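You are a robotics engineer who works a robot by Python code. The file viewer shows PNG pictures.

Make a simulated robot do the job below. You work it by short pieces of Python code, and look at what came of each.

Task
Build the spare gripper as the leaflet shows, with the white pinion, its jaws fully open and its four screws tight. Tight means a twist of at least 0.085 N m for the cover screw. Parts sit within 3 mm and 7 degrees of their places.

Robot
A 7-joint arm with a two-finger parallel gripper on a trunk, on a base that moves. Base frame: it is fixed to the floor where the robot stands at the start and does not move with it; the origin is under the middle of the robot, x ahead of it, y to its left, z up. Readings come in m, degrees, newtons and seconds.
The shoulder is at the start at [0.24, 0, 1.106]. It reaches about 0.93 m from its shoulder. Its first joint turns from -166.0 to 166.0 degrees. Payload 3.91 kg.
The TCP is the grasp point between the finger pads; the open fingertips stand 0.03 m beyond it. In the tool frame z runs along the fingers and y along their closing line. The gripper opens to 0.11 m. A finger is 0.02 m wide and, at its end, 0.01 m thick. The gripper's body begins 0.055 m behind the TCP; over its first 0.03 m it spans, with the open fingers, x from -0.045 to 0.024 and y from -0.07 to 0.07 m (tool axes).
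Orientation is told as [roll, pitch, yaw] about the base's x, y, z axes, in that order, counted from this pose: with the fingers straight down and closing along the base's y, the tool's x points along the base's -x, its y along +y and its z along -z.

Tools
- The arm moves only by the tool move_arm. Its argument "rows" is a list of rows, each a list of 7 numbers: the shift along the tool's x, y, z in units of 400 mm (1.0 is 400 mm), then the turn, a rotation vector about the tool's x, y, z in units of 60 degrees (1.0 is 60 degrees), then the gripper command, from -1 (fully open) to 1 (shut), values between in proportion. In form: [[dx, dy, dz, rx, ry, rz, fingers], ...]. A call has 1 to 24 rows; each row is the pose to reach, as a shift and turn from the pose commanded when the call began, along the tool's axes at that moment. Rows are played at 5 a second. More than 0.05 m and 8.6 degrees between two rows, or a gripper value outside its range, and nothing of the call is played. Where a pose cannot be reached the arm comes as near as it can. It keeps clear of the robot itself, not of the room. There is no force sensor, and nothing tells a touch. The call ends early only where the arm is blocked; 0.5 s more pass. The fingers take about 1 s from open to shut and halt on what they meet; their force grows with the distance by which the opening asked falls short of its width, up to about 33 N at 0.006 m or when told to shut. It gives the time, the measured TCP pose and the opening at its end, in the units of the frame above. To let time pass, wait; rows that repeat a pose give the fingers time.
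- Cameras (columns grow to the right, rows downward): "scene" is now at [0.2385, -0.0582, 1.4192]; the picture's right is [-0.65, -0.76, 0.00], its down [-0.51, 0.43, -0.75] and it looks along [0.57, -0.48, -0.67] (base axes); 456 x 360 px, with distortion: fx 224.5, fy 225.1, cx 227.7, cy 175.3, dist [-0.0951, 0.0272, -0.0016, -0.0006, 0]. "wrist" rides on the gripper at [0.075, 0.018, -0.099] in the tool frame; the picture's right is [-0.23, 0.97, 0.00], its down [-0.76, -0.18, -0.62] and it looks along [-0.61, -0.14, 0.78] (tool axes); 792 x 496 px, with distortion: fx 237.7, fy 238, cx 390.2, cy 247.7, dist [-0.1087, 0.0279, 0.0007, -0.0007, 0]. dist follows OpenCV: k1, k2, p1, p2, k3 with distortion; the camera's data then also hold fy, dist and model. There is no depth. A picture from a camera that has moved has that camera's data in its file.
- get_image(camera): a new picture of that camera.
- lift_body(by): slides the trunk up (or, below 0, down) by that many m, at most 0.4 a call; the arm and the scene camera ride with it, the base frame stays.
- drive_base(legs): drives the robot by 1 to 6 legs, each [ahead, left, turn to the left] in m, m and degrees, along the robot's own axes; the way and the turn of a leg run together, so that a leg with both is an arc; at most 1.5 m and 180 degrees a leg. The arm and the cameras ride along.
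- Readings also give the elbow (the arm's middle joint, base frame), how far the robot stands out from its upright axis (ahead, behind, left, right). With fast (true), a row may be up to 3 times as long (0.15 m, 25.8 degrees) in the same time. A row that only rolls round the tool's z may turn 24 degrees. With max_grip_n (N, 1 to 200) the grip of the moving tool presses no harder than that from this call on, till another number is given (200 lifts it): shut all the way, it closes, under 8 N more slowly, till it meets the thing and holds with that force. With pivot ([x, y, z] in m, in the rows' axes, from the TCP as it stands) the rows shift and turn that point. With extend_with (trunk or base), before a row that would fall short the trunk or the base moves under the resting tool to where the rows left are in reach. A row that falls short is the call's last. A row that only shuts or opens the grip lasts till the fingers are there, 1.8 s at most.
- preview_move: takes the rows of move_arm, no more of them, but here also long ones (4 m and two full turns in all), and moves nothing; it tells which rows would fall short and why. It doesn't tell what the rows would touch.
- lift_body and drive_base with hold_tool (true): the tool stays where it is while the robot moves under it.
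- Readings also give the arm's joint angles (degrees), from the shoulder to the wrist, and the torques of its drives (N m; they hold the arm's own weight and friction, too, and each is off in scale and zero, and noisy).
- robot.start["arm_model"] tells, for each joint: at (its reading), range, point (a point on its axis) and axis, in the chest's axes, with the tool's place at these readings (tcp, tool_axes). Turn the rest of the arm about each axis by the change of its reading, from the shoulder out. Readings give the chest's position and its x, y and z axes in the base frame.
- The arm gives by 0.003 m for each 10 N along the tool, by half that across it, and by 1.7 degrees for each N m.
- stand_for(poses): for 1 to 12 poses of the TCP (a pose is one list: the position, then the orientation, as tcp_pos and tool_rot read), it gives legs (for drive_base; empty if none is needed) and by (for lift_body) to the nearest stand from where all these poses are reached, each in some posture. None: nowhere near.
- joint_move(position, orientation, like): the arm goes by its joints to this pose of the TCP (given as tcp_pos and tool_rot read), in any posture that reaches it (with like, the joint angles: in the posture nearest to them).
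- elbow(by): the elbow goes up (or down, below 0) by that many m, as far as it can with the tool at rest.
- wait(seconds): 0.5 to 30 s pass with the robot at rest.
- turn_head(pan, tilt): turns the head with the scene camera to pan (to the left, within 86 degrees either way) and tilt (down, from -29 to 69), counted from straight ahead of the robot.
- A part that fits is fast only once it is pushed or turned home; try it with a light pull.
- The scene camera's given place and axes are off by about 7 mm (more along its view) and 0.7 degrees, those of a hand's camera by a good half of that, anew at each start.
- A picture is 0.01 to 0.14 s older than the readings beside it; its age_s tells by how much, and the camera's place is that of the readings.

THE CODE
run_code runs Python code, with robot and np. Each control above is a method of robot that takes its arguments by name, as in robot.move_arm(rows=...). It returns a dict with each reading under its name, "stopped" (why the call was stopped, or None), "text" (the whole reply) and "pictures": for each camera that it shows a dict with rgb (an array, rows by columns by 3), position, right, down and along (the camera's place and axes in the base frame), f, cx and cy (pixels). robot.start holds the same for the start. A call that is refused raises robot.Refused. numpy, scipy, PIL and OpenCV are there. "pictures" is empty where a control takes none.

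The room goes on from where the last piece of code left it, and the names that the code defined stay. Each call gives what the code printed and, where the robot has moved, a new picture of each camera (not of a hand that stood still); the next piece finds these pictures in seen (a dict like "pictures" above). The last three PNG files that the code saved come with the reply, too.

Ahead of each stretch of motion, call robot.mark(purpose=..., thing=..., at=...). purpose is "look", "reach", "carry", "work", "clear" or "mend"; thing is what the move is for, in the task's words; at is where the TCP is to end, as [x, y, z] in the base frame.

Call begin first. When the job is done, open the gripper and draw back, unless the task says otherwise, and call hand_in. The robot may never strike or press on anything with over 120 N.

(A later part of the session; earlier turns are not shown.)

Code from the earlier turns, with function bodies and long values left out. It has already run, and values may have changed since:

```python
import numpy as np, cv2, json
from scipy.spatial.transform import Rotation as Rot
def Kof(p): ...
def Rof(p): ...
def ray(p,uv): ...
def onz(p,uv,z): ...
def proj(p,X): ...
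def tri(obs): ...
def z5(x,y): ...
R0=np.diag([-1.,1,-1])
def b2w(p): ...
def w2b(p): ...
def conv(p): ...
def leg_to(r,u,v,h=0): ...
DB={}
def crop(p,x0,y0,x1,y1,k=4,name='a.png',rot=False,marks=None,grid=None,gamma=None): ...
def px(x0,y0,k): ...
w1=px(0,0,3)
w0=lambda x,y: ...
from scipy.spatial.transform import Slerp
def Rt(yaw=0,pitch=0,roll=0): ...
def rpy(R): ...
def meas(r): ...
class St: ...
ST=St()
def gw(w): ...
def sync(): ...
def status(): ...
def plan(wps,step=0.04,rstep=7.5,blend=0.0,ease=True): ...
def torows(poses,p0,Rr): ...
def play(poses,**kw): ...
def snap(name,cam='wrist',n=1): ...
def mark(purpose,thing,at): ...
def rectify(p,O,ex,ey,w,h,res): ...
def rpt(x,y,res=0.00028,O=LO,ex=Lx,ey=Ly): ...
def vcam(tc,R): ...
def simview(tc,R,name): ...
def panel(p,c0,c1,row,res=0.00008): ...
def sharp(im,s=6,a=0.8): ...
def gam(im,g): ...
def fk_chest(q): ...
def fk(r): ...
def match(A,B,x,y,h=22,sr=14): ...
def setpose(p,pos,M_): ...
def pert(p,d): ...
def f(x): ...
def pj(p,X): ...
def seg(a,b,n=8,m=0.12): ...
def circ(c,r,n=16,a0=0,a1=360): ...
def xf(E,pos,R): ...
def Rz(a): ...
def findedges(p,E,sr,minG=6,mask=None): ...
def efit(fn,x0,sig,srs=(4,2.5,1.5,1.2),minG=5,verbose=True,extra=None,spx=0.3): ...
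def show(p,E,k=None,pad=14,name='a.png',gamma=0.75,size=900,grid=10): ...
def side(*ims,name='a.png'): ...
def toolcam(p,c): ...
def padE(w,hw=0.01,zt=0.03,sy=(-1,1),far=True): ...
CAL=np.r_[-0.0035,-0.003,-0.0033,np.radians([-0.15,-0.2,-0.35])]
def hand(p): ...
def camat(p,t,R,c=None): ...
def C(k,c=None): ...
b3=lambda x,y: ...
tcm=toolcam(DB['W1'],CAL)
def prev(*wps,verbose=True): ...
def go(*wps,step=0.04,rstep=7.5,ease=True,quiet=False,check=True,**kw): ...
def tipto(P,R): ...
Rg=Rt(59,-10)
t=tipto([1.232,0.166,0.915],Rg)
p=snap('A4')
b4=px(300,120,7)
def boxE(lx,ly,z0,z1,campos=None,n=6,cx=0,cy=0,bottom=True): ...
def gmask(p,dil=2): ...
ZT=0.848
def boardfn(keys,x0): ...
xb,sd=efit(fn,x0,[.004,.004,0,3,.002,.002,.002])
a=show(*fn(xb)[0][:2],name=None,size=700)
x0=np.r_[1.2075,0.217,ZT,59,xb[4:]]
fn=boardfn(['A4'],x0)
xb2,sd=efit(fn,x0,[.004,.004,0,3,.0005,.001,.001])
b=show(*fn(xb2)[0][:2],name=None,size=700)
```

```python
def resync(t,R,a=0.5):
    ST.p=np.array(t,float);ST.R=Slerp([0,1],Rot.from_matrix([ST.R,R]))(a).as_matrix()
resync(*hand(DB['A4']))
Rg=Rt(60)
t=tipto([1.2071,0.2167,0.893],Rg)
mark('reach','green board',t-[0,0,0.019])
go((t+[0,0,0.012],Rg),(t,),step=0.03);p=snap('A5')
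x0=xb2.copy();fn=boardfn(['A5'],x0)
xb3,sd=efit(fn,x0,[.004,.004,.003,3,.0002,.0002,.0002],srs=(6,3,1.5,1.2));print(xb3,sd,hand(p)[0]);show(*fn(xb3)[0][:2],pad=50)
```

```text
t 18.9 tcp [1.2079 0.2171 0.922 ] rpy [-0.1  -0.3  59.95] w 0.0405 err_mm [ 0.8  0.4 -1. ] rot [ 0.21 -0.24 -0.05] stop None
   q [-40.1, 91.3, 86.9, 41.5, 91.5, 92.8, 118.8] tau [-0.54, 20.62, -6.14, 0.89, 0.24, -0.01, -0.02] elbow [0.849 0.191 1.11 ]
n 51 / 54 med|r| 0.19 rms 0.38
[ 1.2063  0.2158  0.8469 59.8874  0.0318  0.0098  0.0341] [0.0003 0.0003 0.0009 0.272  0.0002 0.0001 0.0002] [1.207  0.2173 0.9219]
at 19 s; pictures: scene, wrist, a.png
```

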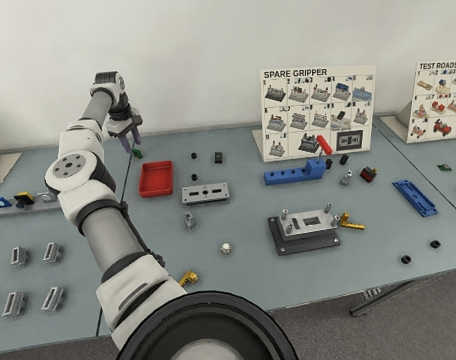

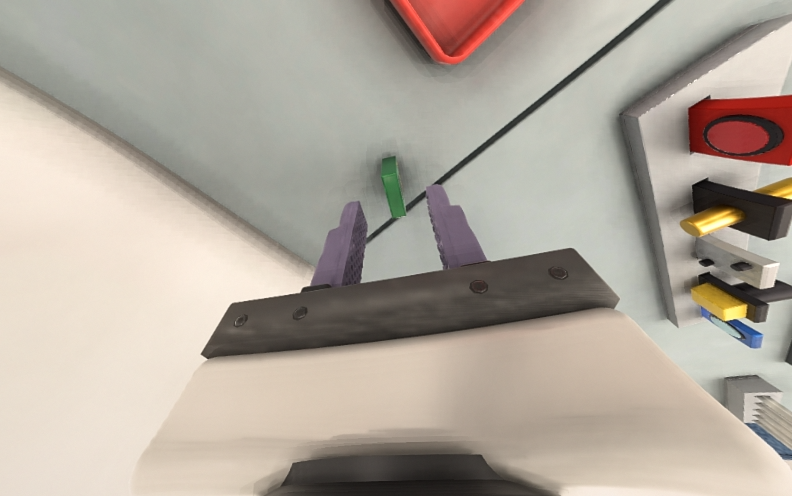

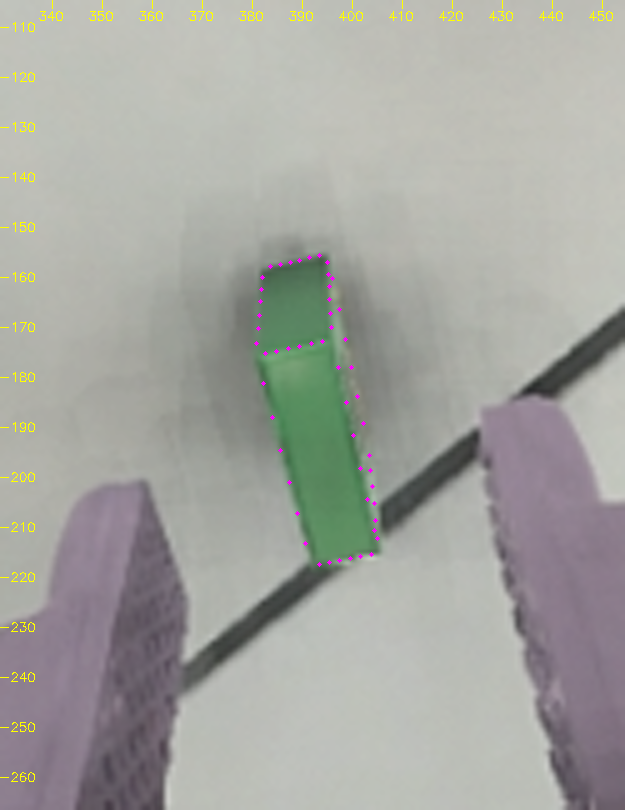

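```python
def grip(g,**kw):
    r=robot.move_arm(rows=[[0,0,0,0,0,0,float(g)]],**kw);ST.r=r;ST.g=g;print('grip',r['grip_width'],r['stopped'],'t',r['clock'])
resync(*hand(DB['A5']),a=0.3)
t=tipto([1.2067,0.2163,0.874],Rg)
go((t,Rg,gw(0.024)),step=0.012);snap('A6')
grip(1);snap('A7')
mark('carry','green board',[0.823,-0.237,0.96])
go((t+[-0.005,-0.005,0.05],),step=0.025);snap('A8')
side(*[crop(DB[k],340,130,460,270,5,None,grid=10,gamma=0.8) for k in('A6','A7','A8')])
```

```text
t 19.7 tcp [1.2082 0.2137 0.9054] rpy [-0.1  -0.3  59.95] w 0.0244 err_mm [ 1.5 -2.6  1.4] rot [ 0.21 -0.24 -0.05] stop None
   q [-40.4, 90.0, 87.5, 42.2, 91.9, 91.4, 118.3] tau [-0.32, 20.2, -6.49, 0.71, 0.19, 0.03, 0.01] elbow [0.844 0.194 1.1  ]
grip 0.0089 None t 20.5
t 21.8 tcp [1.202  0.2095 0.9554] rpy [-0.2  -0.2  59.95] w 0.0089 err_mm [ 0.3 -1.8  1.4] rot [ 0.07 -0.27 -0.05] stop None
   q [-41.6, 93.9, 86.0, 45.0, 90.2, 95.3, 116.5] tau [0.47, 20.19, -7.19, 0.53, 0.1, 0.07, 0.15] elbow [0.841 0.195 1.126]
at 22 s; pictures: scene, wrist, a.png
```

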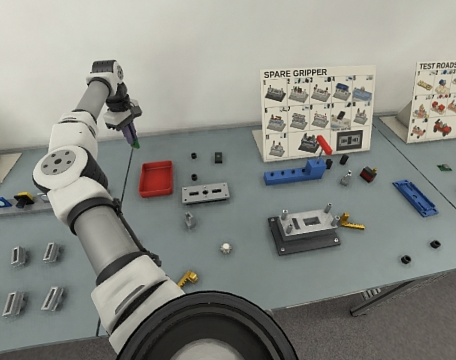

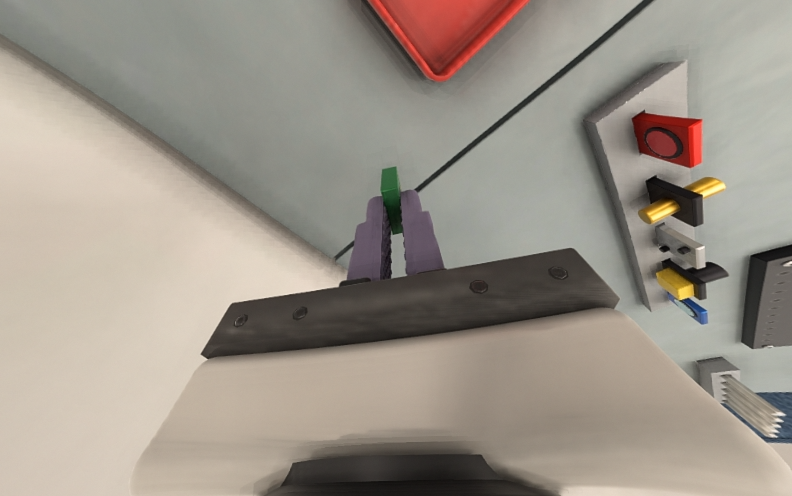

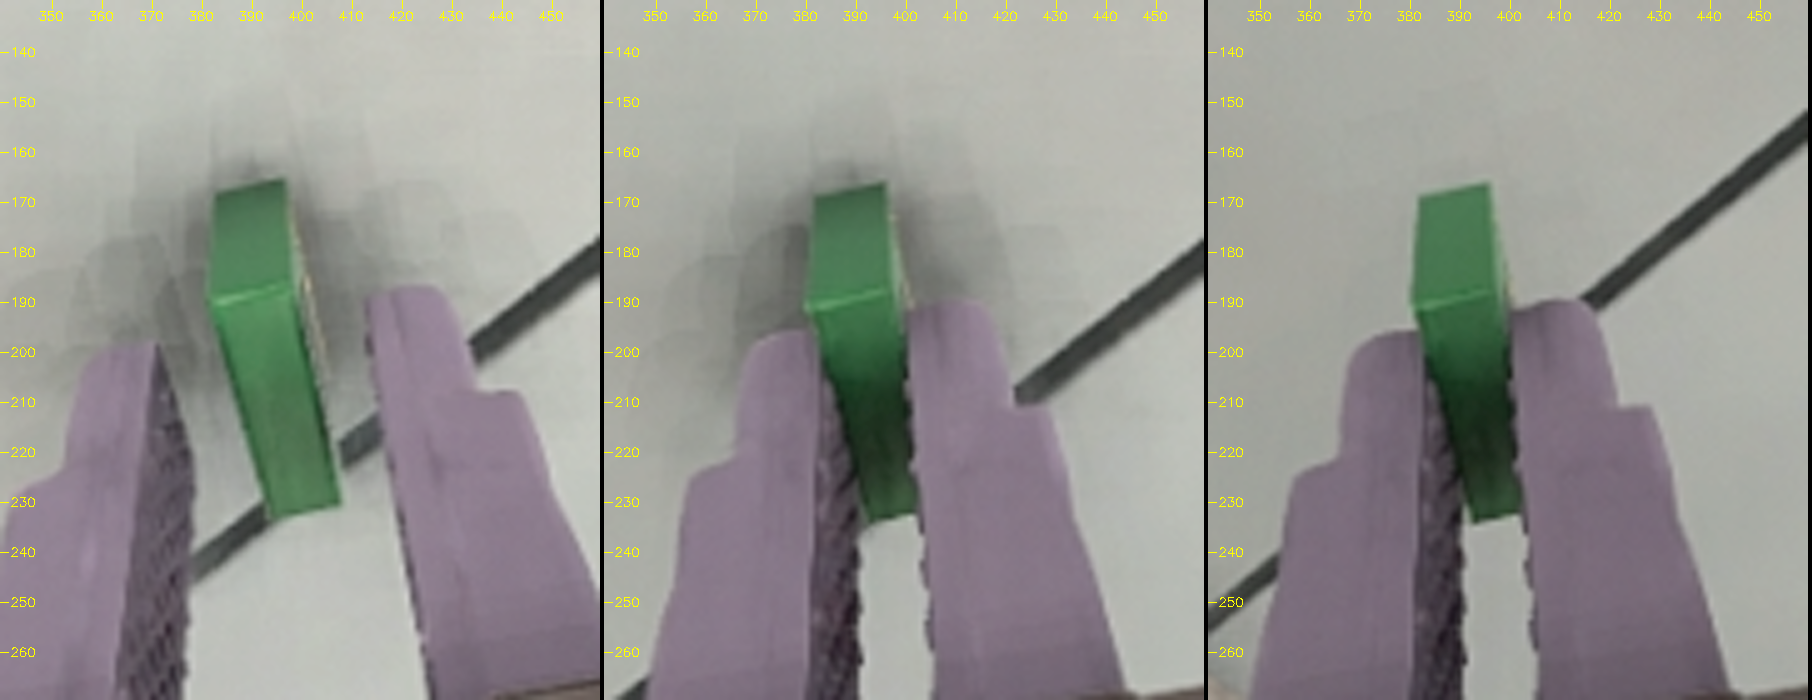

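```python
go(([1.12,0.12,1.01],),([0.835,-0.225,1.045],Rt(45)));snap('B1')
go(([0.825,-0.237,1.0],Rt(0)),step=0.03);snap('B2')
crop(DB['B1'],200,0,560,230,4,'a.png',grid=20,gamma=0.9);crop(DB['B2'],130,0,560,280,3.6,'b.png',grid=20,gamma=0.9)
```

```text
t 25.4 tcp [ 0.8377 -0.2263  1.0457] rpy [-0.1   0.   44.95] w 0.0089 err_mm [ 2.7 -1.3  0.7] rot [-0.07 -0.07 -0.05] stop None
   q [-31.8, 108.2, 73.0, 126.6, 65.4, 92.0, 36.9] tau [-0.25, 10.24, -8.39, -2.01, 0.16, -0.07, 0.07] elbow [0.854 0.136 1.222]
t 27.5 tcp [ 0.8256 -0.2396  1.0002] rpy [ 0.    0.1  -0.25] w 0.0089 err_mm [ 0.6 -2.6  0.2] rot [ 0.    0.1  -0.25] stop None
   q [-27.4, 99.8, 76.1, 129.4, 73.5, 94.3, 76.2] tau [-0.4, 11.02, -8.31, -0.95, 0.16, 0.01, 0.0] elbow [0.877 0.114 1.165]
at 27 s; pictures: scene, wrist, a.png, b.png
```

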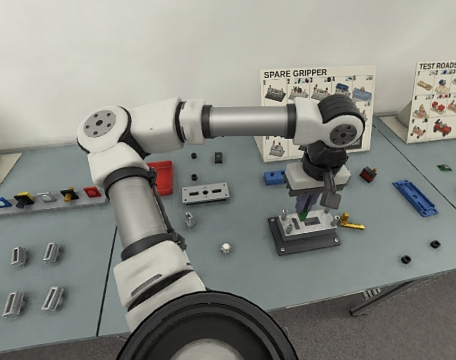

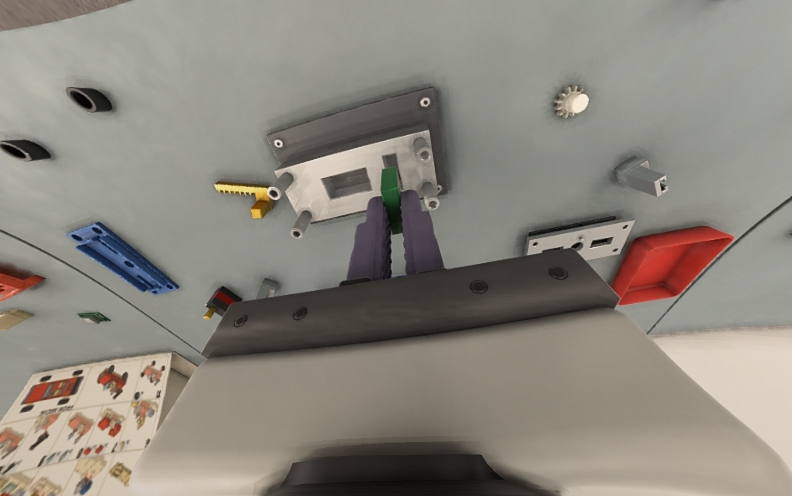

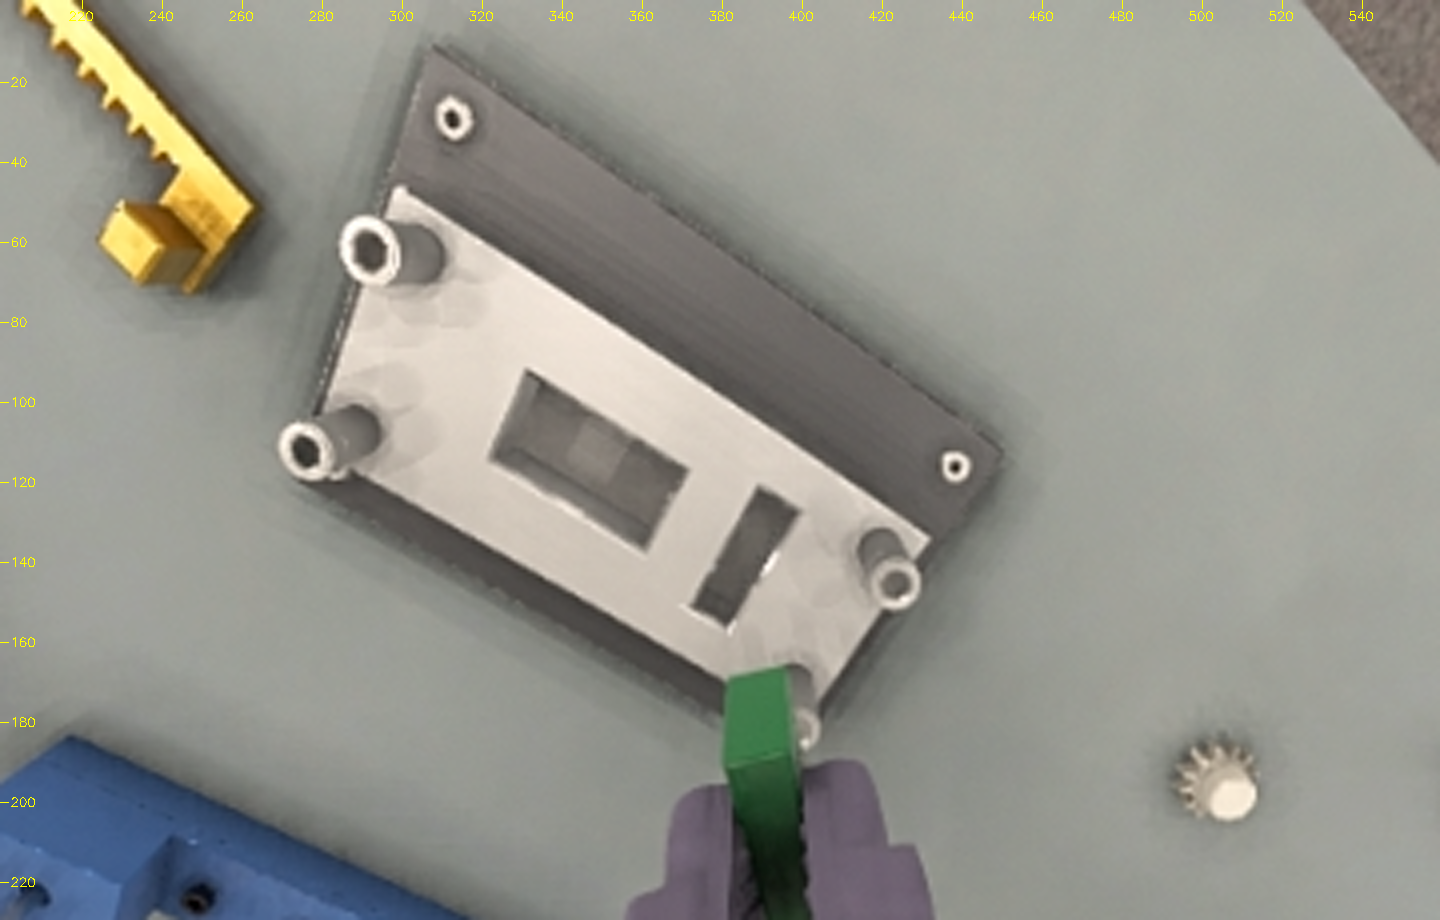

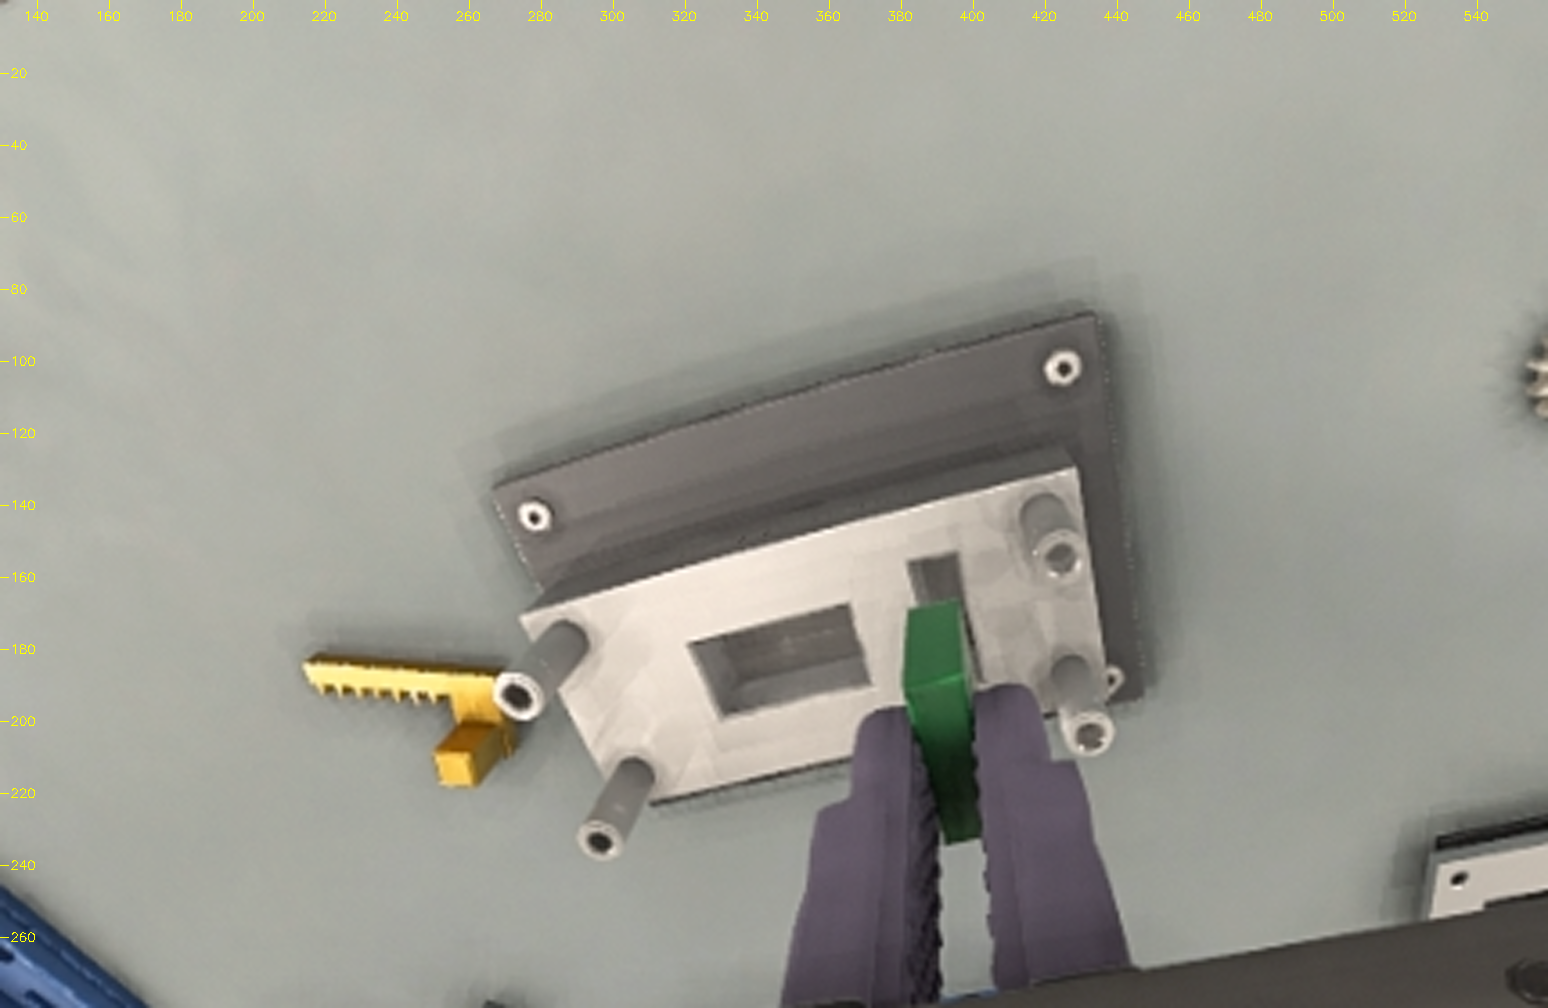

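```python
c1=px(200,0,4);c2=px(130,0,3.6)
cl=dict(postFL=[('B1',c1(895,584)),('B2',c2(1059,556)),('W1',w1(569,492))],postFR=[('B1',c1(370,250)),('B2',c2(517,695)),('W1',w1(353,565))],postBR=[('B1',c1(305,451)),('B2',c2(600,841)),('W1',w1(430,641))],postBL=[('B2',c2(1091,735)),('W1',w1(631,580))],
 boltFL=[('B1',c1(955,466)),('B2',c2(1063,368)),('W1',w1(662,382))],boltFR=[('B1',c1(453,119)),('B2',c2(535,516)),('W1',w1(427,468))],
 hFL=[('B1',c1(931,539)),('B2',c2(1076,466))],hFR=[('B1',c1(396,184)),('B2',c2(520,615))],
 pk1=[('B1',c1(527,368)),('B2',c2(688,642))],pk2=[('B1',c1(690,468)),('B2',c2(850,603))],pk3=[('B1',c1(647,551)),('B2',c2(873,687))],pk4=[('B1',c1(487,459)),('B2',c2(724,721))],
 sl1=[('B1',c1(759,485)),('B2',c2(906,561))],sl2=[('B1',c1(802,511)),('B2',c2(958,550))],plFL=[('B1',c1(1003,452)),('B2',c2(1097,313))],plFR=[('B1',c1(434,46)),('B2',c2(492,487))])
for n,o in cl.items(): print(n,tri([(C(k),uv) for k,uv in o]))
print(onz(C('B1'),c1(727,630),0.902),onz(C('B1'),c1(687,607),0.902))
```

```text
postFL (array([ 0.8091, -0.2121,  0.9314]), [array([-0.2, -0.8]), array([0.9, 0.3]), array([-0. ,  0.1])])
postFR (array([ 0.8102, -0.332 ,  0.9332]), [array([-0.3, -0.5]), array([0.6, 0.1]), array([-0.1,  0. ])])
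postBR (array([ 0.8503, -0.3316,  0.9333]), [array([-0.1, -0.4]), array([ 0.3, -0.2]), array([-0. ,  0.2])])
postBL (array([ 0.8496, -0.2115,  0.932 ]), [array([ 0. , -0.1]), array([0. , 0.1])])
boltFL (array([ 0.7853, -0.1985,  0.8586]), [array([-0.2, -0.5]), array([ 0.7, -0.1]), array([0. , 0.2])])
boltFR (array([ 0.7869, -0.3467,  0.8583]), [array([-0.3, -0.7]), array([ 0.6, -0.2]), array([-0. ,  0.2])])
hFL (array([ 0.8001, -0.2034,  0.9018]), [array([-0.1, -0.7]), array([0.7, 0.6])])
hFR (array([ 0.8014, -0.3404,  0.9021]), [array([-0. , -0.3]), array([0.2, 0.2])])
pk1 (array([ 0.8186, -0.3026,  0.9019]), [array([-0. , -0.4]), array([0.3, 0.3])])
pk2 (array([ 0.8179, -0.2607,  0.9036]), [array([-0., -0.]), array([0., 0.])])
pk3 (array([ 0.8387, -0.2604,  0.907 ]), [array([-0. , -0.2]), array([0.2, 0.1])])
pk4 (array([ 0.8417, -0.3027,  0.9001]), [array([0., 0.]), array([-0., -0.])])
sl1 (array([ 0.8124, -0.2452,  0.9013]), [array([-0.1, -0.7]), array([0.5, 0.5])])
sl2 (array([ 0.8122, -0.2331,  0.9015]), [array([-0. , -0.2]), array([0.1, 0.1])])
plFL (array([ 0.7752, -0.1884,  0.8552]), [array([ 0. , -0.2]), array([0.2, 0.2])])
plFR (array([ 0.7768, -0.355 ,  0.8588]), [array([-0. , -0.6]), array([0.3, 0.3])])
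[ 0.8466 -0.2334  0.902 ] [ 0.847 -0.245  0.902]
at 27 s; pictures: none, as the robot has not moved
```

```python
def rectE(cx,cy,lx,ly,z,nx=6,ny=6,m=0.12):
    hx,hy=lx/2,ly/2
    return np.vstack([seg([cx+s_*hx,cy-hy,z],[cx+s_*hx,cy+hy,z],ny,m) for s_ in(1,-1)]+[seg([cx-hx,cy+s_*hy,z],[cx+hx,cy+s_*hy,z],nx,m) for s_ in(1,-1)])
G=dict(zh=0.902,Lx=0.058,Ly=0.137,zp=0.932,px=0.02,py=0.06,rp=0.0045,rh=0.0023,zb=0.8585,bx=0.044,by=0.074,rb=0.0045,rbh=0.002,sy=0.0325,slx=0.034,sly=0.012,ky=-0.010,klx=0.023,kly=0.042)
def fixE(G,parts=('top','post','bolt','slot','pocket')):
    E=[]
    if 'top' in parts: E.append(rectE(0,0,G['Lx'],G['Ly'],G['zh'],10,22,0.05))
    for sx in(1,-1):
        for sy in(1,-1):
            if 'post' in parts: E+= [circ([sx*G['px'],sy*G['py'],G['zp']],G['rp'],12),circ([sx*G['px'],sy*G['py'],G['zp']],G['rh'],8)]
            if 'bolt' in parts: E+= [circ([sx*G['bx'],sy*G['by'],G['zb']],G['rb'],12),circ([sx*G['bx'],sy*G['by'],G['zb']],G['rbh'],8)]
    if 'slot' in parts: E.append(rectE(0,G['sy'],G['slx'],G['sly'],G['zh'],8,4))
    if 'pocket' in parts: E.append(rectE(0,G['ky'],G['klx'],G['kly'],G['zh'],6,8))
    return np.vstack(E)
def occl(X,c,boxes):
    """True where the line from camera c to point X crosses a box (lo,hi), all in one frame"""
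    out=np.zeros(len(X),bool);d=c-X
    for lo,hi in boxes:
        with np.errstate(divide='ignore',invalid='ignore'):
            t0=(np.array(lo)-X)/d;t1=(np.array(hi)-X)/d
        tn=np.minimum(t0,t1).max(1);tf=np.maximum(t0,t1).min(1)
        out|=(tf>np.maximum(tn,0.012))&(tn<1)
    return out
def fixboxes(G):
    B=[([-G['Lx']/2-.001,-G['Ly']/2-.001,G['zh']-0.028],[G['Lx']/2+.001,G['Ly']/2+.001,G['zh']-0.0003])]
    for sx in(1,-1):
        for sy in(1,-1): B.append(([sx*G['px']-.005,sy*G['py']-.005,G['zh']],[sx*G['px']+.005,sy*G['py']+.005,G['zp']-0.0003]))
    return B
F=np.array([0.8297,-0.2718,0.5])
def F2w(X,F_=None):
    F_=F if F_ is None else F_
    return np.array(X,float)@Rz(F_[2]).T+[F_[0],F_[1],0]
def w2F(X): return (np.array(X,float)-[F[0],F[1],0])@Rz(F[2])
def greenmask(p):
    im=p['rgb'].astype(float);m=((im[...,1]>1.2*im[...,0])&(im[...,1]>1.15*im[...,2])).astype(np.uint8);return cv2.dilate(m,np.ones((5,5),np.uint8))
gk=list(G);keys=['B1','B2','W1']
ms={k:gmask(DB[k])|greenmask(DB[k]) for k in keys};hs={k:hand(DB[k]) for k in keys}
vis={k:~occl(fixE(G)[:,:3],w2F(C(k)['position']),fixboxes(G)) for k in keys}
def hp(h,d): return h[0]+d[:3],Rot.from_rotvec(d[3:6]).as_matrix()@h[1]
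def fn(x):
    G_=dict(zip(gk,x[9:9+len(gk)]));E=xf(fixE(G_),[x[6],x[7],0],Rz(x[8]));o=9+len(gk)
    return [(camat(DB[k],*hp(hs[k],x[o+6*i:o+6*i+6]),x[:6]),E[vis[k]],ms[k]) for i,k in enumerate(keys)]
x0=np.r_[CAL,F,list(G.values()),np.zeros(6*len(keys))]
sg=np.r_[[0.0015]*3,[0.005]*3,.003,.003,1,[0.001]*len(gk),([0.0007]*3+[0.002]*3)*len(keys)]
x,sd=efit(fn,x0,sg,srs=(2,1.5,1.2))
print('cal',x[:3]*1e3,np.degrees(x[3:6]),sd[:6]);print('F',x[6:9],sd[6:9]);print({k:round(v*1e3,2) for k,v in zip(gk,x[9:])});print(x[9+len(gk):].reshape(-1,6)*[1e3,1e3,1e3,57.3,57.3,57.3])
it=fn(x);show(*it[0][:2],size=1300);show(*it[1][:2],size=1300,name='b.png')
```

```text
n 671 / 723 med|r| 0.15 rms 0.28
cal [-3.9565 -3.1919 -3.5743] [-0.3728  0.0838 -0.3839] [0.001  0.001  0.0008 0.0014 0.0014 0.0029]
F [ 0.8291 -0.2713  0.6651] [0.001  0.001  0.1674]
{'zh': np.float64(900.36), 'Lx': np.float64(58.02), 'Ly': np.float64(138.09), 'zp': np.float64(932.67), 'px': np.float64(19.97), 'py': np.float64(59.95), 'rp': np.float64(5.54), 'rh': np.float64(3.0), 'zb': np.float64(859.34), 'bx': np.float64(43.94), 'by': np.float64(73.96), 'rb': np.float64(3.9), 'rbh': np.float64(1.51), 'sy': np.float64(32.67), 'slx': np.float64(33.98), 'sly': np.float64(11.63), 'ky': np.float64(-10.12), 'klx': np.float64(22.22), 'kly': np.float64(42.05)}
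[[-0.0121  0.0873 -0.1529  0.0589  0.0195  0.0099]
 [ 0.0211  0.3301 -0.3885  0.0071  0.0524 -0.0359]
 [ 0.0259 -0.4421  0.6013 -0.0244  0.0279  0.0325]]
at 27 s; pictures: a.png, b.png
```

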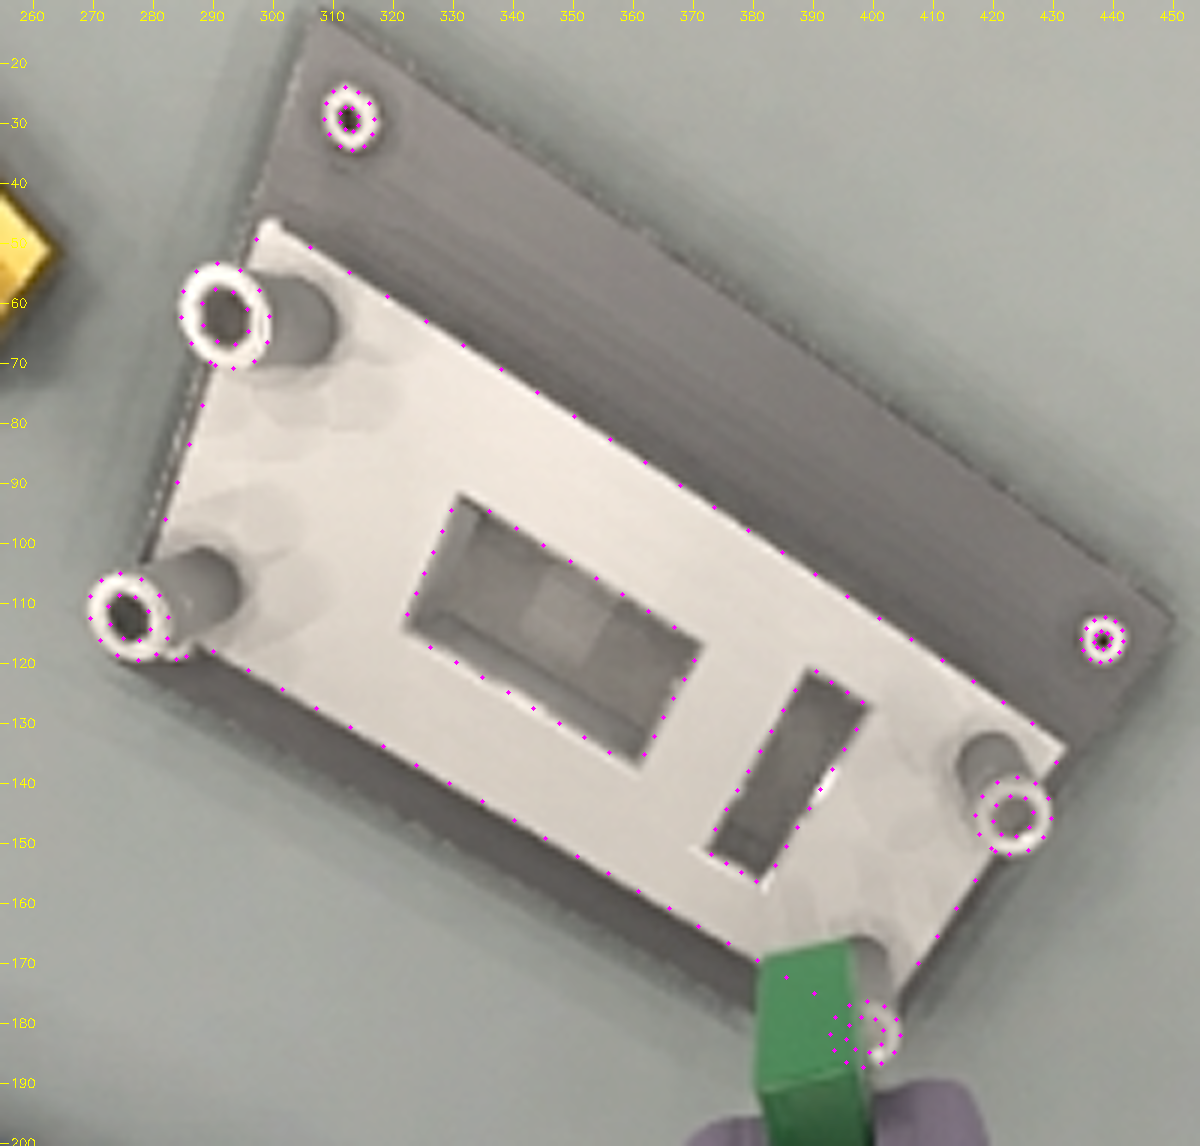

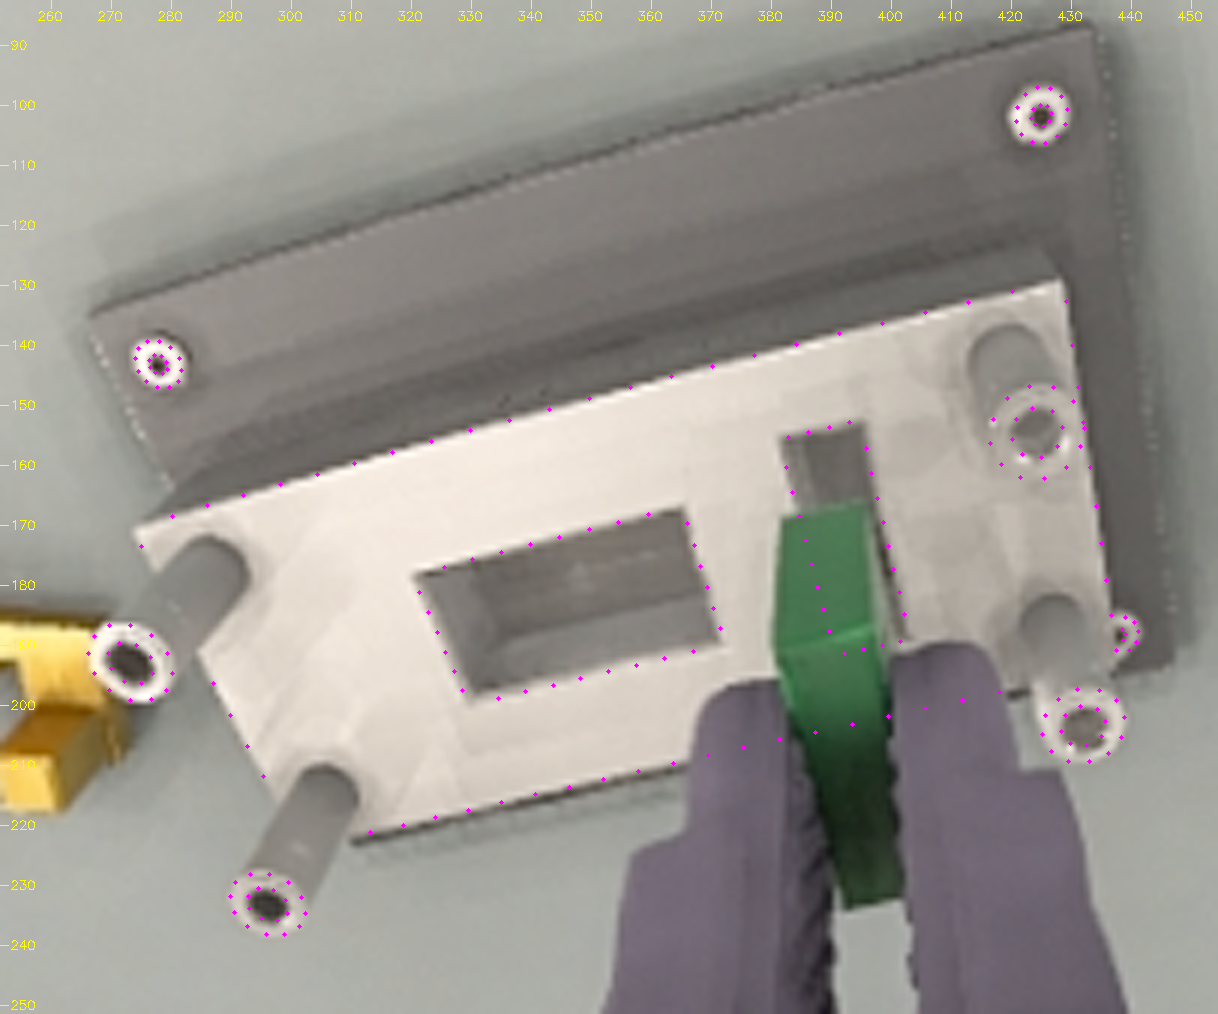

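```python
G=dict(zip(gk,x[9:9+len(gk)]));F=x[6:9].copy();CAL=x[:6].copy();xs=x.copy()
fn1=fn
padviews=[('L3',0.11,(-1,1)),('W1',0.11,(-1,1)),('A4',0.0405,(-1,)),('A6',0.0244,(-1,))]
def fn2(x):
    return fn1(x[:-4])+[(toolcam(DB[k],x[:6]),padE(w+x[-1],x[-2],x[-3],sy)[::2]+[x[-4],0,0,0,0,0]) for k,w,sy in padviews]
for k,_,_ in padviews: C(k)
x0=np.r_[CAL,F,list(G.values()),np.zeros(18),0,0.03,0.0097,0]
sg=np.r_[[0.003]*3,[0.005]*3,.003,.003,1,[0.0005]*len(gk),([0.0007]*3+[0.002]*3)*len(keys),0.0002,0.0003,0.0003,0.0004]
for n in('px','py','bx','by'): sg[9+gk.index(n)]=0;x0[9+gk.index(n)]=round(G[n],3)
x,sd=efit(fn2,x0,sg,srs=(1.5,1.2),minG=4)
print('cal',x[:3]*1e3,np.degrees(x[3:6]),sd[:6]);print('F',x[6:9],sd[6:9]);print({k:round(float(v)*1e3,2) for k,v in zip(gk,x[9:])});print(x[9+len(gk):-4].reshape(-1,6)*[1e3,1e3,1e3,57.3,57.3,57.3],x[-4:]*1e3)
G=dict(zip(gk,x[9:9+len(gk)]));F=x[6:9].copy();CAL=x[:6].copy()
# part pose in the tool frame: (pos, R); nominal orientation = upright when the tool points down
def partR(v,base=R0): return base@Rot.from_rotvec(np.radians(v)).as_matrix()
def inhand(k,model,x0,sig,srs=(3,2,1.2),mask=None,base=R0,showit=True,name='a.png',**kw):
    p=DB[k];C(k);tc=toolcam(p,CAL);x0=np.array(x0,float)
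    loc=partR(x0[3:6],base).T@(tc['position']-x0[:3]);m=gmask(p) if mask is None else mask
    fn=lambda x:[(tc,xf(model(loc,*x[6:]),x[:3],partR(x[3:6],base)),m)]
    x,sd=efit(fn,x0,sig,srs,**kw);print(k,'pos',x[:3]*1e3,'rot',x[3:6].round(2),x[6:],'sd',(sd[:3]*1e3).round(2),sd[3:6].round(2))
    im=show(*fn(x)[0][:2],name=name if showit else None,size=600);return x,im
mb=lambda loc:boxE(0.032,0.0098,0,0.034,loc,8)
h6,i6=inhand('A6',mb,[0,0,0.058,0,0,0],[.003,.003,.003,.3,.3,1])
h8,i8=inhand('A8',mb,[0,0,0.058,0,0,0],[.003,.003,.003,.5,.5,1])
h9,i9=inhand('B2',mb,[0,0,0.058,0,0,0],[.003,.003,.003,.5,.5,1]);side(i6,i8,i9)
print(hand(DB['A6'])[0],hand(DB['A7'])[0])
```

```text
n 770 / 837 med|r| 0.14 rms 0.27
cal [-3.7583 -3.1249 -4.8096] [-0.3555  0.1093 -0.282 ] [0.0003 0.0002 0.0003 0.001  0.0012 0.0014]
F [ 0.8287 -0.2716  0.5709] [0.0005 0.0004 0.0998]
{'zh': 900.63, 'Lx': 58.07, 'Ly': 138.24, 'zp': 933.01, 'px': 20.0, 'py': 60.0, 'rp': 5.54, 'rh': 3.0, 'zb': 859.59, 'bx': 44.0, 'by': 74.0, 'rb': 3.92, 'rbh': 1.51, 'sy': 32.7, 'slx': 34.02, 'sly': 11.63, 'ky': -10.13, 'klx': 22.24, 'kly': 42.08}
[[-0.2056  0.115  -0.8261  0.0827  0.0219  0.0168]
 [-0.0764  0.2136 -1.0886  0.0369  0.0418 -0.0284]
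 [ 0.3017 -0.3154  0.2476  0.0236  0.0054  0.0532]] [-0.0141 30.3185  9.7834  1.0041]
n 72 / 72 med|r| 0.19 rms 0.41
A6 pos [ 1.1049  0.2831 56.5139] rot [-0.47  0.44 -0.84] [] sd [0.17 0.1  0.36] [0.18 0.17 0.22]
n 42 / 72 med|r| 0.18 rms 0.27
A8 pos [ 0.6999 -0.1329 56.449 ] rot [ 0.11  0.46 -0.69] [] sd [0.19 0.15 0.45] [0.29 0.23 0.61]
n 44 / 72 med|r| 0.26 rms 0.38
B2 pos [ 0.2999 -0.0304 57.0915] rot [0.04 0.38 0.41] [] sd [0.24 0.17 0.46] [0.27 0.24 0.65]
[1.2073 0.2148 0.9051] [1.2068 0.2145 0.9052]
at 27 s; pictures: a.png
```

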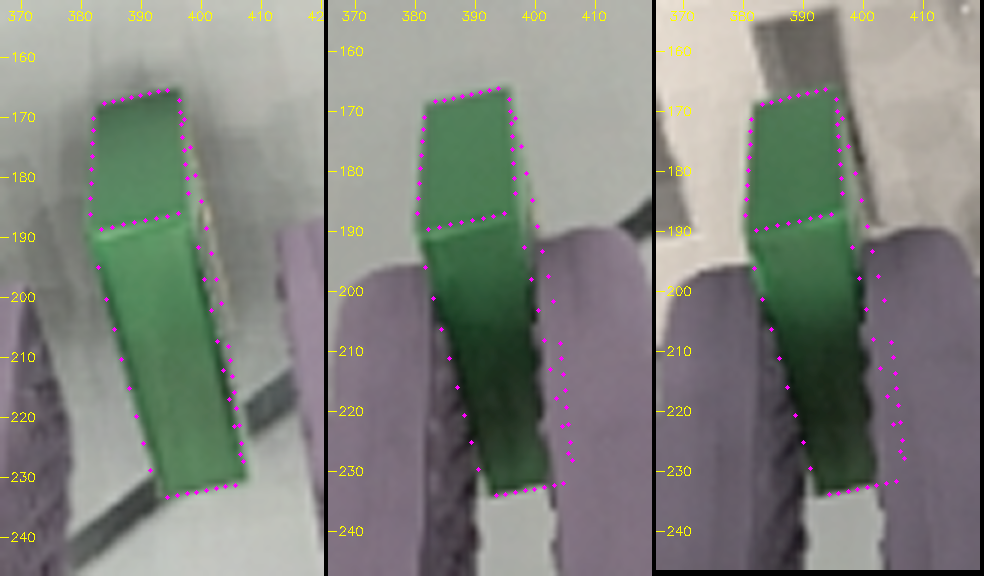

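```python
FIX={'fn':lambda:fixE(G),'boxes':lambda:fixboxes(G)}
def heldmask(p,pts,dil=3):
    """mask of the convex hulls of point sets given in the tool frame"""
    m=np.zeros((496,792),np.uint8);tc=toolcam(p,CAL)
    for P in pts: cv2.fillConvexPoly(m,cv2.convexHull(pj(tc,P).round().astype(np.int32)),1)
    return cv2.dilate(m,np.ones((2*dil+1,2*dil+1),np.uint8))
def boxpts(lo,hi): return np.array([[a,b,c] for a in(lo[0],hi[0]) for b in(lo[1],hi[1]) for c in(lo[2],hi[2])],float)
HELD=[]   # point sets in the tool frame
def setheld(h,boxes,base=R0):
    global HELD
    HELD=[boxpts(*b)@partR(h[3:6],base).T+h[:3] for b in boxes]
def locate(k,srs=(4,2.5,1.5,1.2),name=None,verbose=True,h0=None):
    p=DB[k];c=C(k);h=hand(p) if h0 is None else h0;m=gmask(p)|heldmask(p,HELD)
    E=FIX['fn']();E=E[~occl(E[:,:3],w2F(c['position']),FIX['boxes']())];E=xf(E,[F[0],F[1],0],Rz(F[2]))
    fn=lambda d:[(camat(p,*hp(h,d)),E,m)]
    d,sd=efit(fn,np.zeros(6),[0.001]*3+[0.002]*3,srs,verbose=verbose)
    t,R=hp(h,d);p['loc']=(t,R);p['cam']=camat(p,t,R)
    if verbose: print(k,'hand(F)',w2F(t)*1e3,'rpy(F)',rpy(Rz(-F[2])@R).round(2),'vis-read',(d[:3]*1e3).round(1),np.degrees(d[3:]).round(2),'vis-cmd',((t-p['cmd'][0])*1e3).round(1),'sd',(sd[:3]*1e3).round(2))
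    if name:
        uv=pj(p['cam'],E[:,:3]).astype(int);ok=(uv[:,0]>0)&(uv[:,0]<792)&(uv[:,1]>0)&(uv[:,1]<496);ok[ok]=m[uv[ok,1],uv[ok,0]]==0
        show(p['cam'],E[ok],name=name,size=1100)
    return t,R
def partpose(k,h,base=R0):
    t,R=DB[k]['loc'];P=w2F(t+R@h[:3]);Rp=Rz(-F[2])@R@partR(h[3:6],base)
    print('  part(F) mm',(P*1e3).round(2),'rpy',Rot.from_matrix(Rp).as_euler('xyz',degrees=True).round(2));return P,Rp
def handfor(P,yaw,h,base=R0):
    R=Rz(F[2]+yaw)@partR(h[3:6],base).T
    return F2w(P)-R@h[:3],R
hb=np.array([0.0005,0,0.0568,0,0.2,0]);setheld(hb,[([-.016,-.005,0],[.016,.005,.034])])
t,R=locate('B2');partpose('B2',hb);resync(t,R,0.7)
tg=handfor([0,G['sy'],G['zh']+0.005],0,hb)
mark('carry','green board',tg[0]-[0,0,0.03])
go(tg,step=0.015);snap('B3');locate('B3',name='a.png');partpose('B3',hb)
```

```text
n 206 / 236 med|r| 0.15 rms 0.3
B2 hand(F) [ -3.4215  33.5816 998.9014] rpy(F) [ 0.11  0.08 -0.79] vis-read [-0.1  0.2 -1.1] [ 0.03  0.04 -0.03] vis-cmd [-0.1 -1.  -1.1] sd [0.11 0.11 0.12]
  part(F) mm [ -4.   33.7 942.1] rpy [ 0.11  0.28 -0.79]
t 28.7 tcp [ 0.8291 -0.2406  0.9639] rpy [ 0.1  -0.5   0.45] w 0.0089 err_mm [ 0.4 -1.7  1.5] rot [ 0.1  -0.3  -0.12] stop None
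   q [-27.3, 97.7, 81.4, 130.7, 79.0, 91.6, 75.3] tau [-0.58, 10.78, -8.68, -0.55, 0.16, -0.01, 0.04] elbow [0.883 0.117 1.153]
n 183 / 228 med|r| 0.16 rms 0.33
B3 hand(F) [ -0.1944  32.4455 961.7243] rpy(F) [ 0.15 -0.39 -0.15] vis-read [-1.   0.7 -1.4] [ 0.03  0.05 -0.07] vis-cmd [-0.5 -0.3 -0.7] sd [0.07 0.07 0.1 ]
  part(F) mm [ -0.31  32.59 904.92] rpy [ 0.15 -0.19 -0.15]
at 29 s; pictures: scene, wrist, a.png
```

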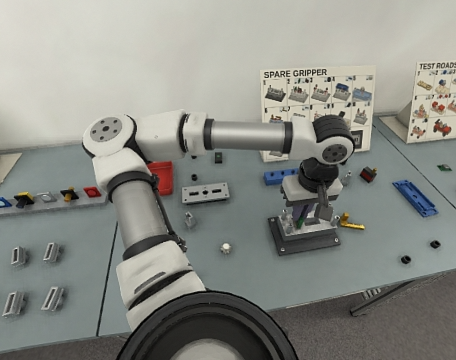

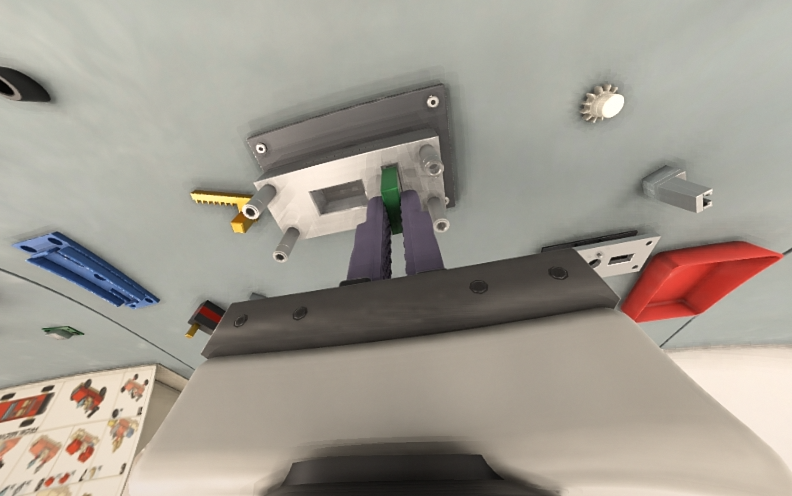

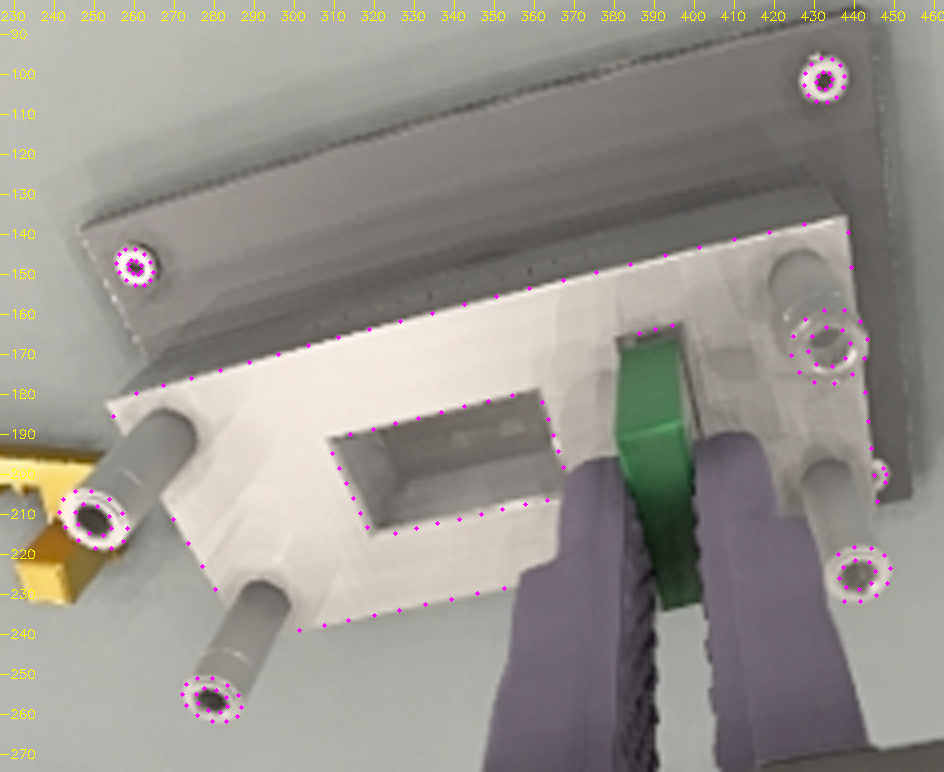

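```python
def boardtop(loc): 
    E=boxE(0.032,0.0098,0,0.034,loc,8);return E[E[:,2]>0.027]
resync(*DB['B3']['loc'],a=0.5)
tg=handfor([0,G['sy'],G['zh']-0.018],0,hb)
go((tg[0]+[0,0,0.02],tg[1]),tg,step=0.005);snap('B4');locate('B4');partpose('B4',hb)
side(*[crop(DB[k],350,140,440,250,7,None,grid=10,gamma=0.8) for k in('B3','B4')])
```

```text
t 30.3 tcp [ 0.8295 -0.2389  0.9415] rpy [-0.1  -0.3   1.05] w 0.0089 err_mm [ 0.8 -0.1  2.1] rot [-0.1  -0.1   0.48] stop None
   q [-27.5, 96.3, 84.5, 131.2, 82.0, 90.0, 74.9] tau [-0.17, 11.13, -8.39, -0.36, 0.2, 0.1, -0.01] elbow [0.883 0.12  1.142]
n 181 / 228 med|r| 0.21 rms 0.38
B4 hand(F) [  1.1748  33.2119 940.2394] rpy(F) [-0.07 -0.34  0.42] vis-read [-0.4  0.8 -1.1] [ 0.01 -0.   -0.09] vis-cmd [0.9 0.5 0.8] sd [0.06 0.05 0.09]
  part(F) mm [  1.02  33.14 883.44] rpy [-0.07 -0.14  0.42]
at 30 s; pictures: scene, wrist, a.png
```

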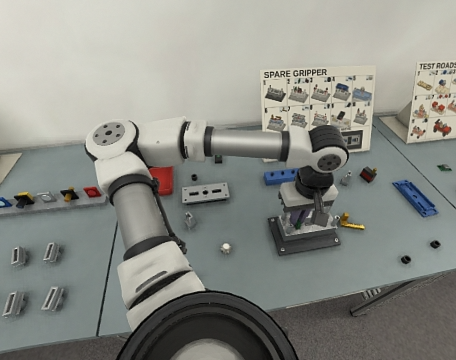

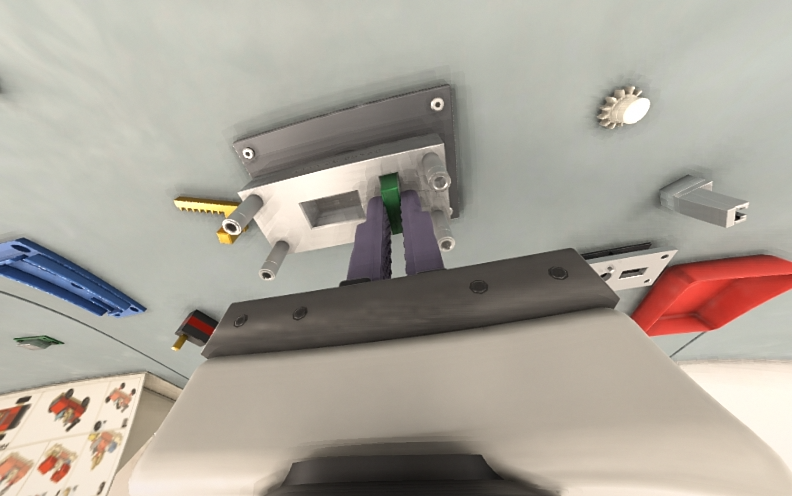

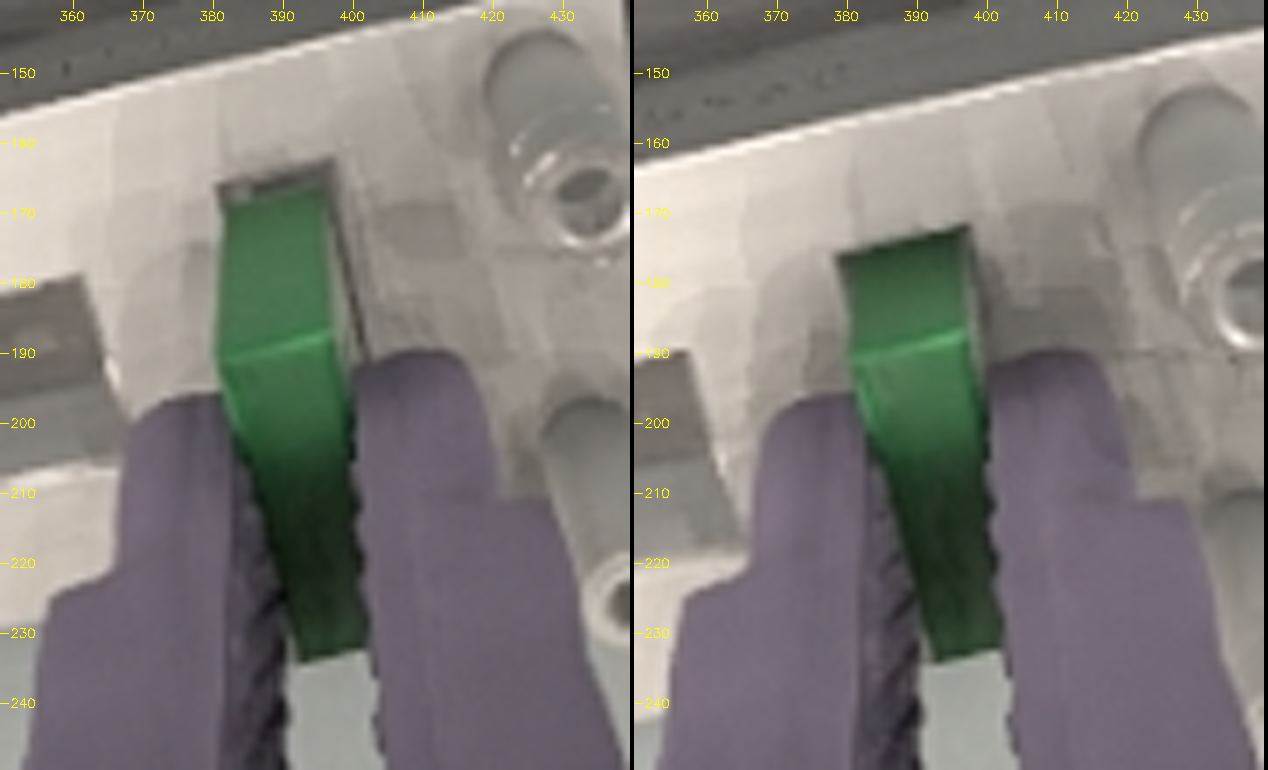

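```python
def rel(d,drot=None,step=0.004,g=None,**kw):
    """small move by d (housing frame), from the commanded pose"""
    R=ST.R if drot is None else Rot.from_rotvec(np.radians(Rz(F[2])@np.array(drot,float))).as_matrix()@ST.R
    return go((ST.p+Rz(F[2])@np.array(d,float),R,g),step=step,check=False,**kw)
rel([-0.0006,-0.0003,-0.0095]);snap('B5');locate('B5');partpose('B5',hb)
side(*[crop(DB[k],350,140,440,250,7,None,grid=10,gamma=0.8) for k in('B4','B5')])
```

```text
t 31.3 tcp [ 0.8311 -0.2387  0.9357] rpy [-0.1  -0.5   0.95] w 0.0089 err_mm [3.  0.4 5.8] rot [-0.1  -0.3   0.38] stop None
   q [-27.4, 95.9, 85.6, 131.4, 83.0, 89.5, 74.8] tau [-0.09, 10.09, -5.91, -0.12, 0.26, -0.15, 0.07] elbow [0.883 0.117 1.142]
n 176 / 226 med|r| 0.18 rms 0.36
B5 hand(F) [  1.14    33.2419 933.1048] rpy(F) [-0.07 -0.39  0.39] vis-read [-1.2  0.8 -1.6] [ 0.    0.01 -0.03] vis-cmd [1.4 0.9 3.2] sd [0.05 0.05 0.08]
  part(F) mm [  1.02  33.17 876.3 ] rpy [-0.07 -0.19  0.39]
at 31 s; pictures: scene, wrist, a.png
```

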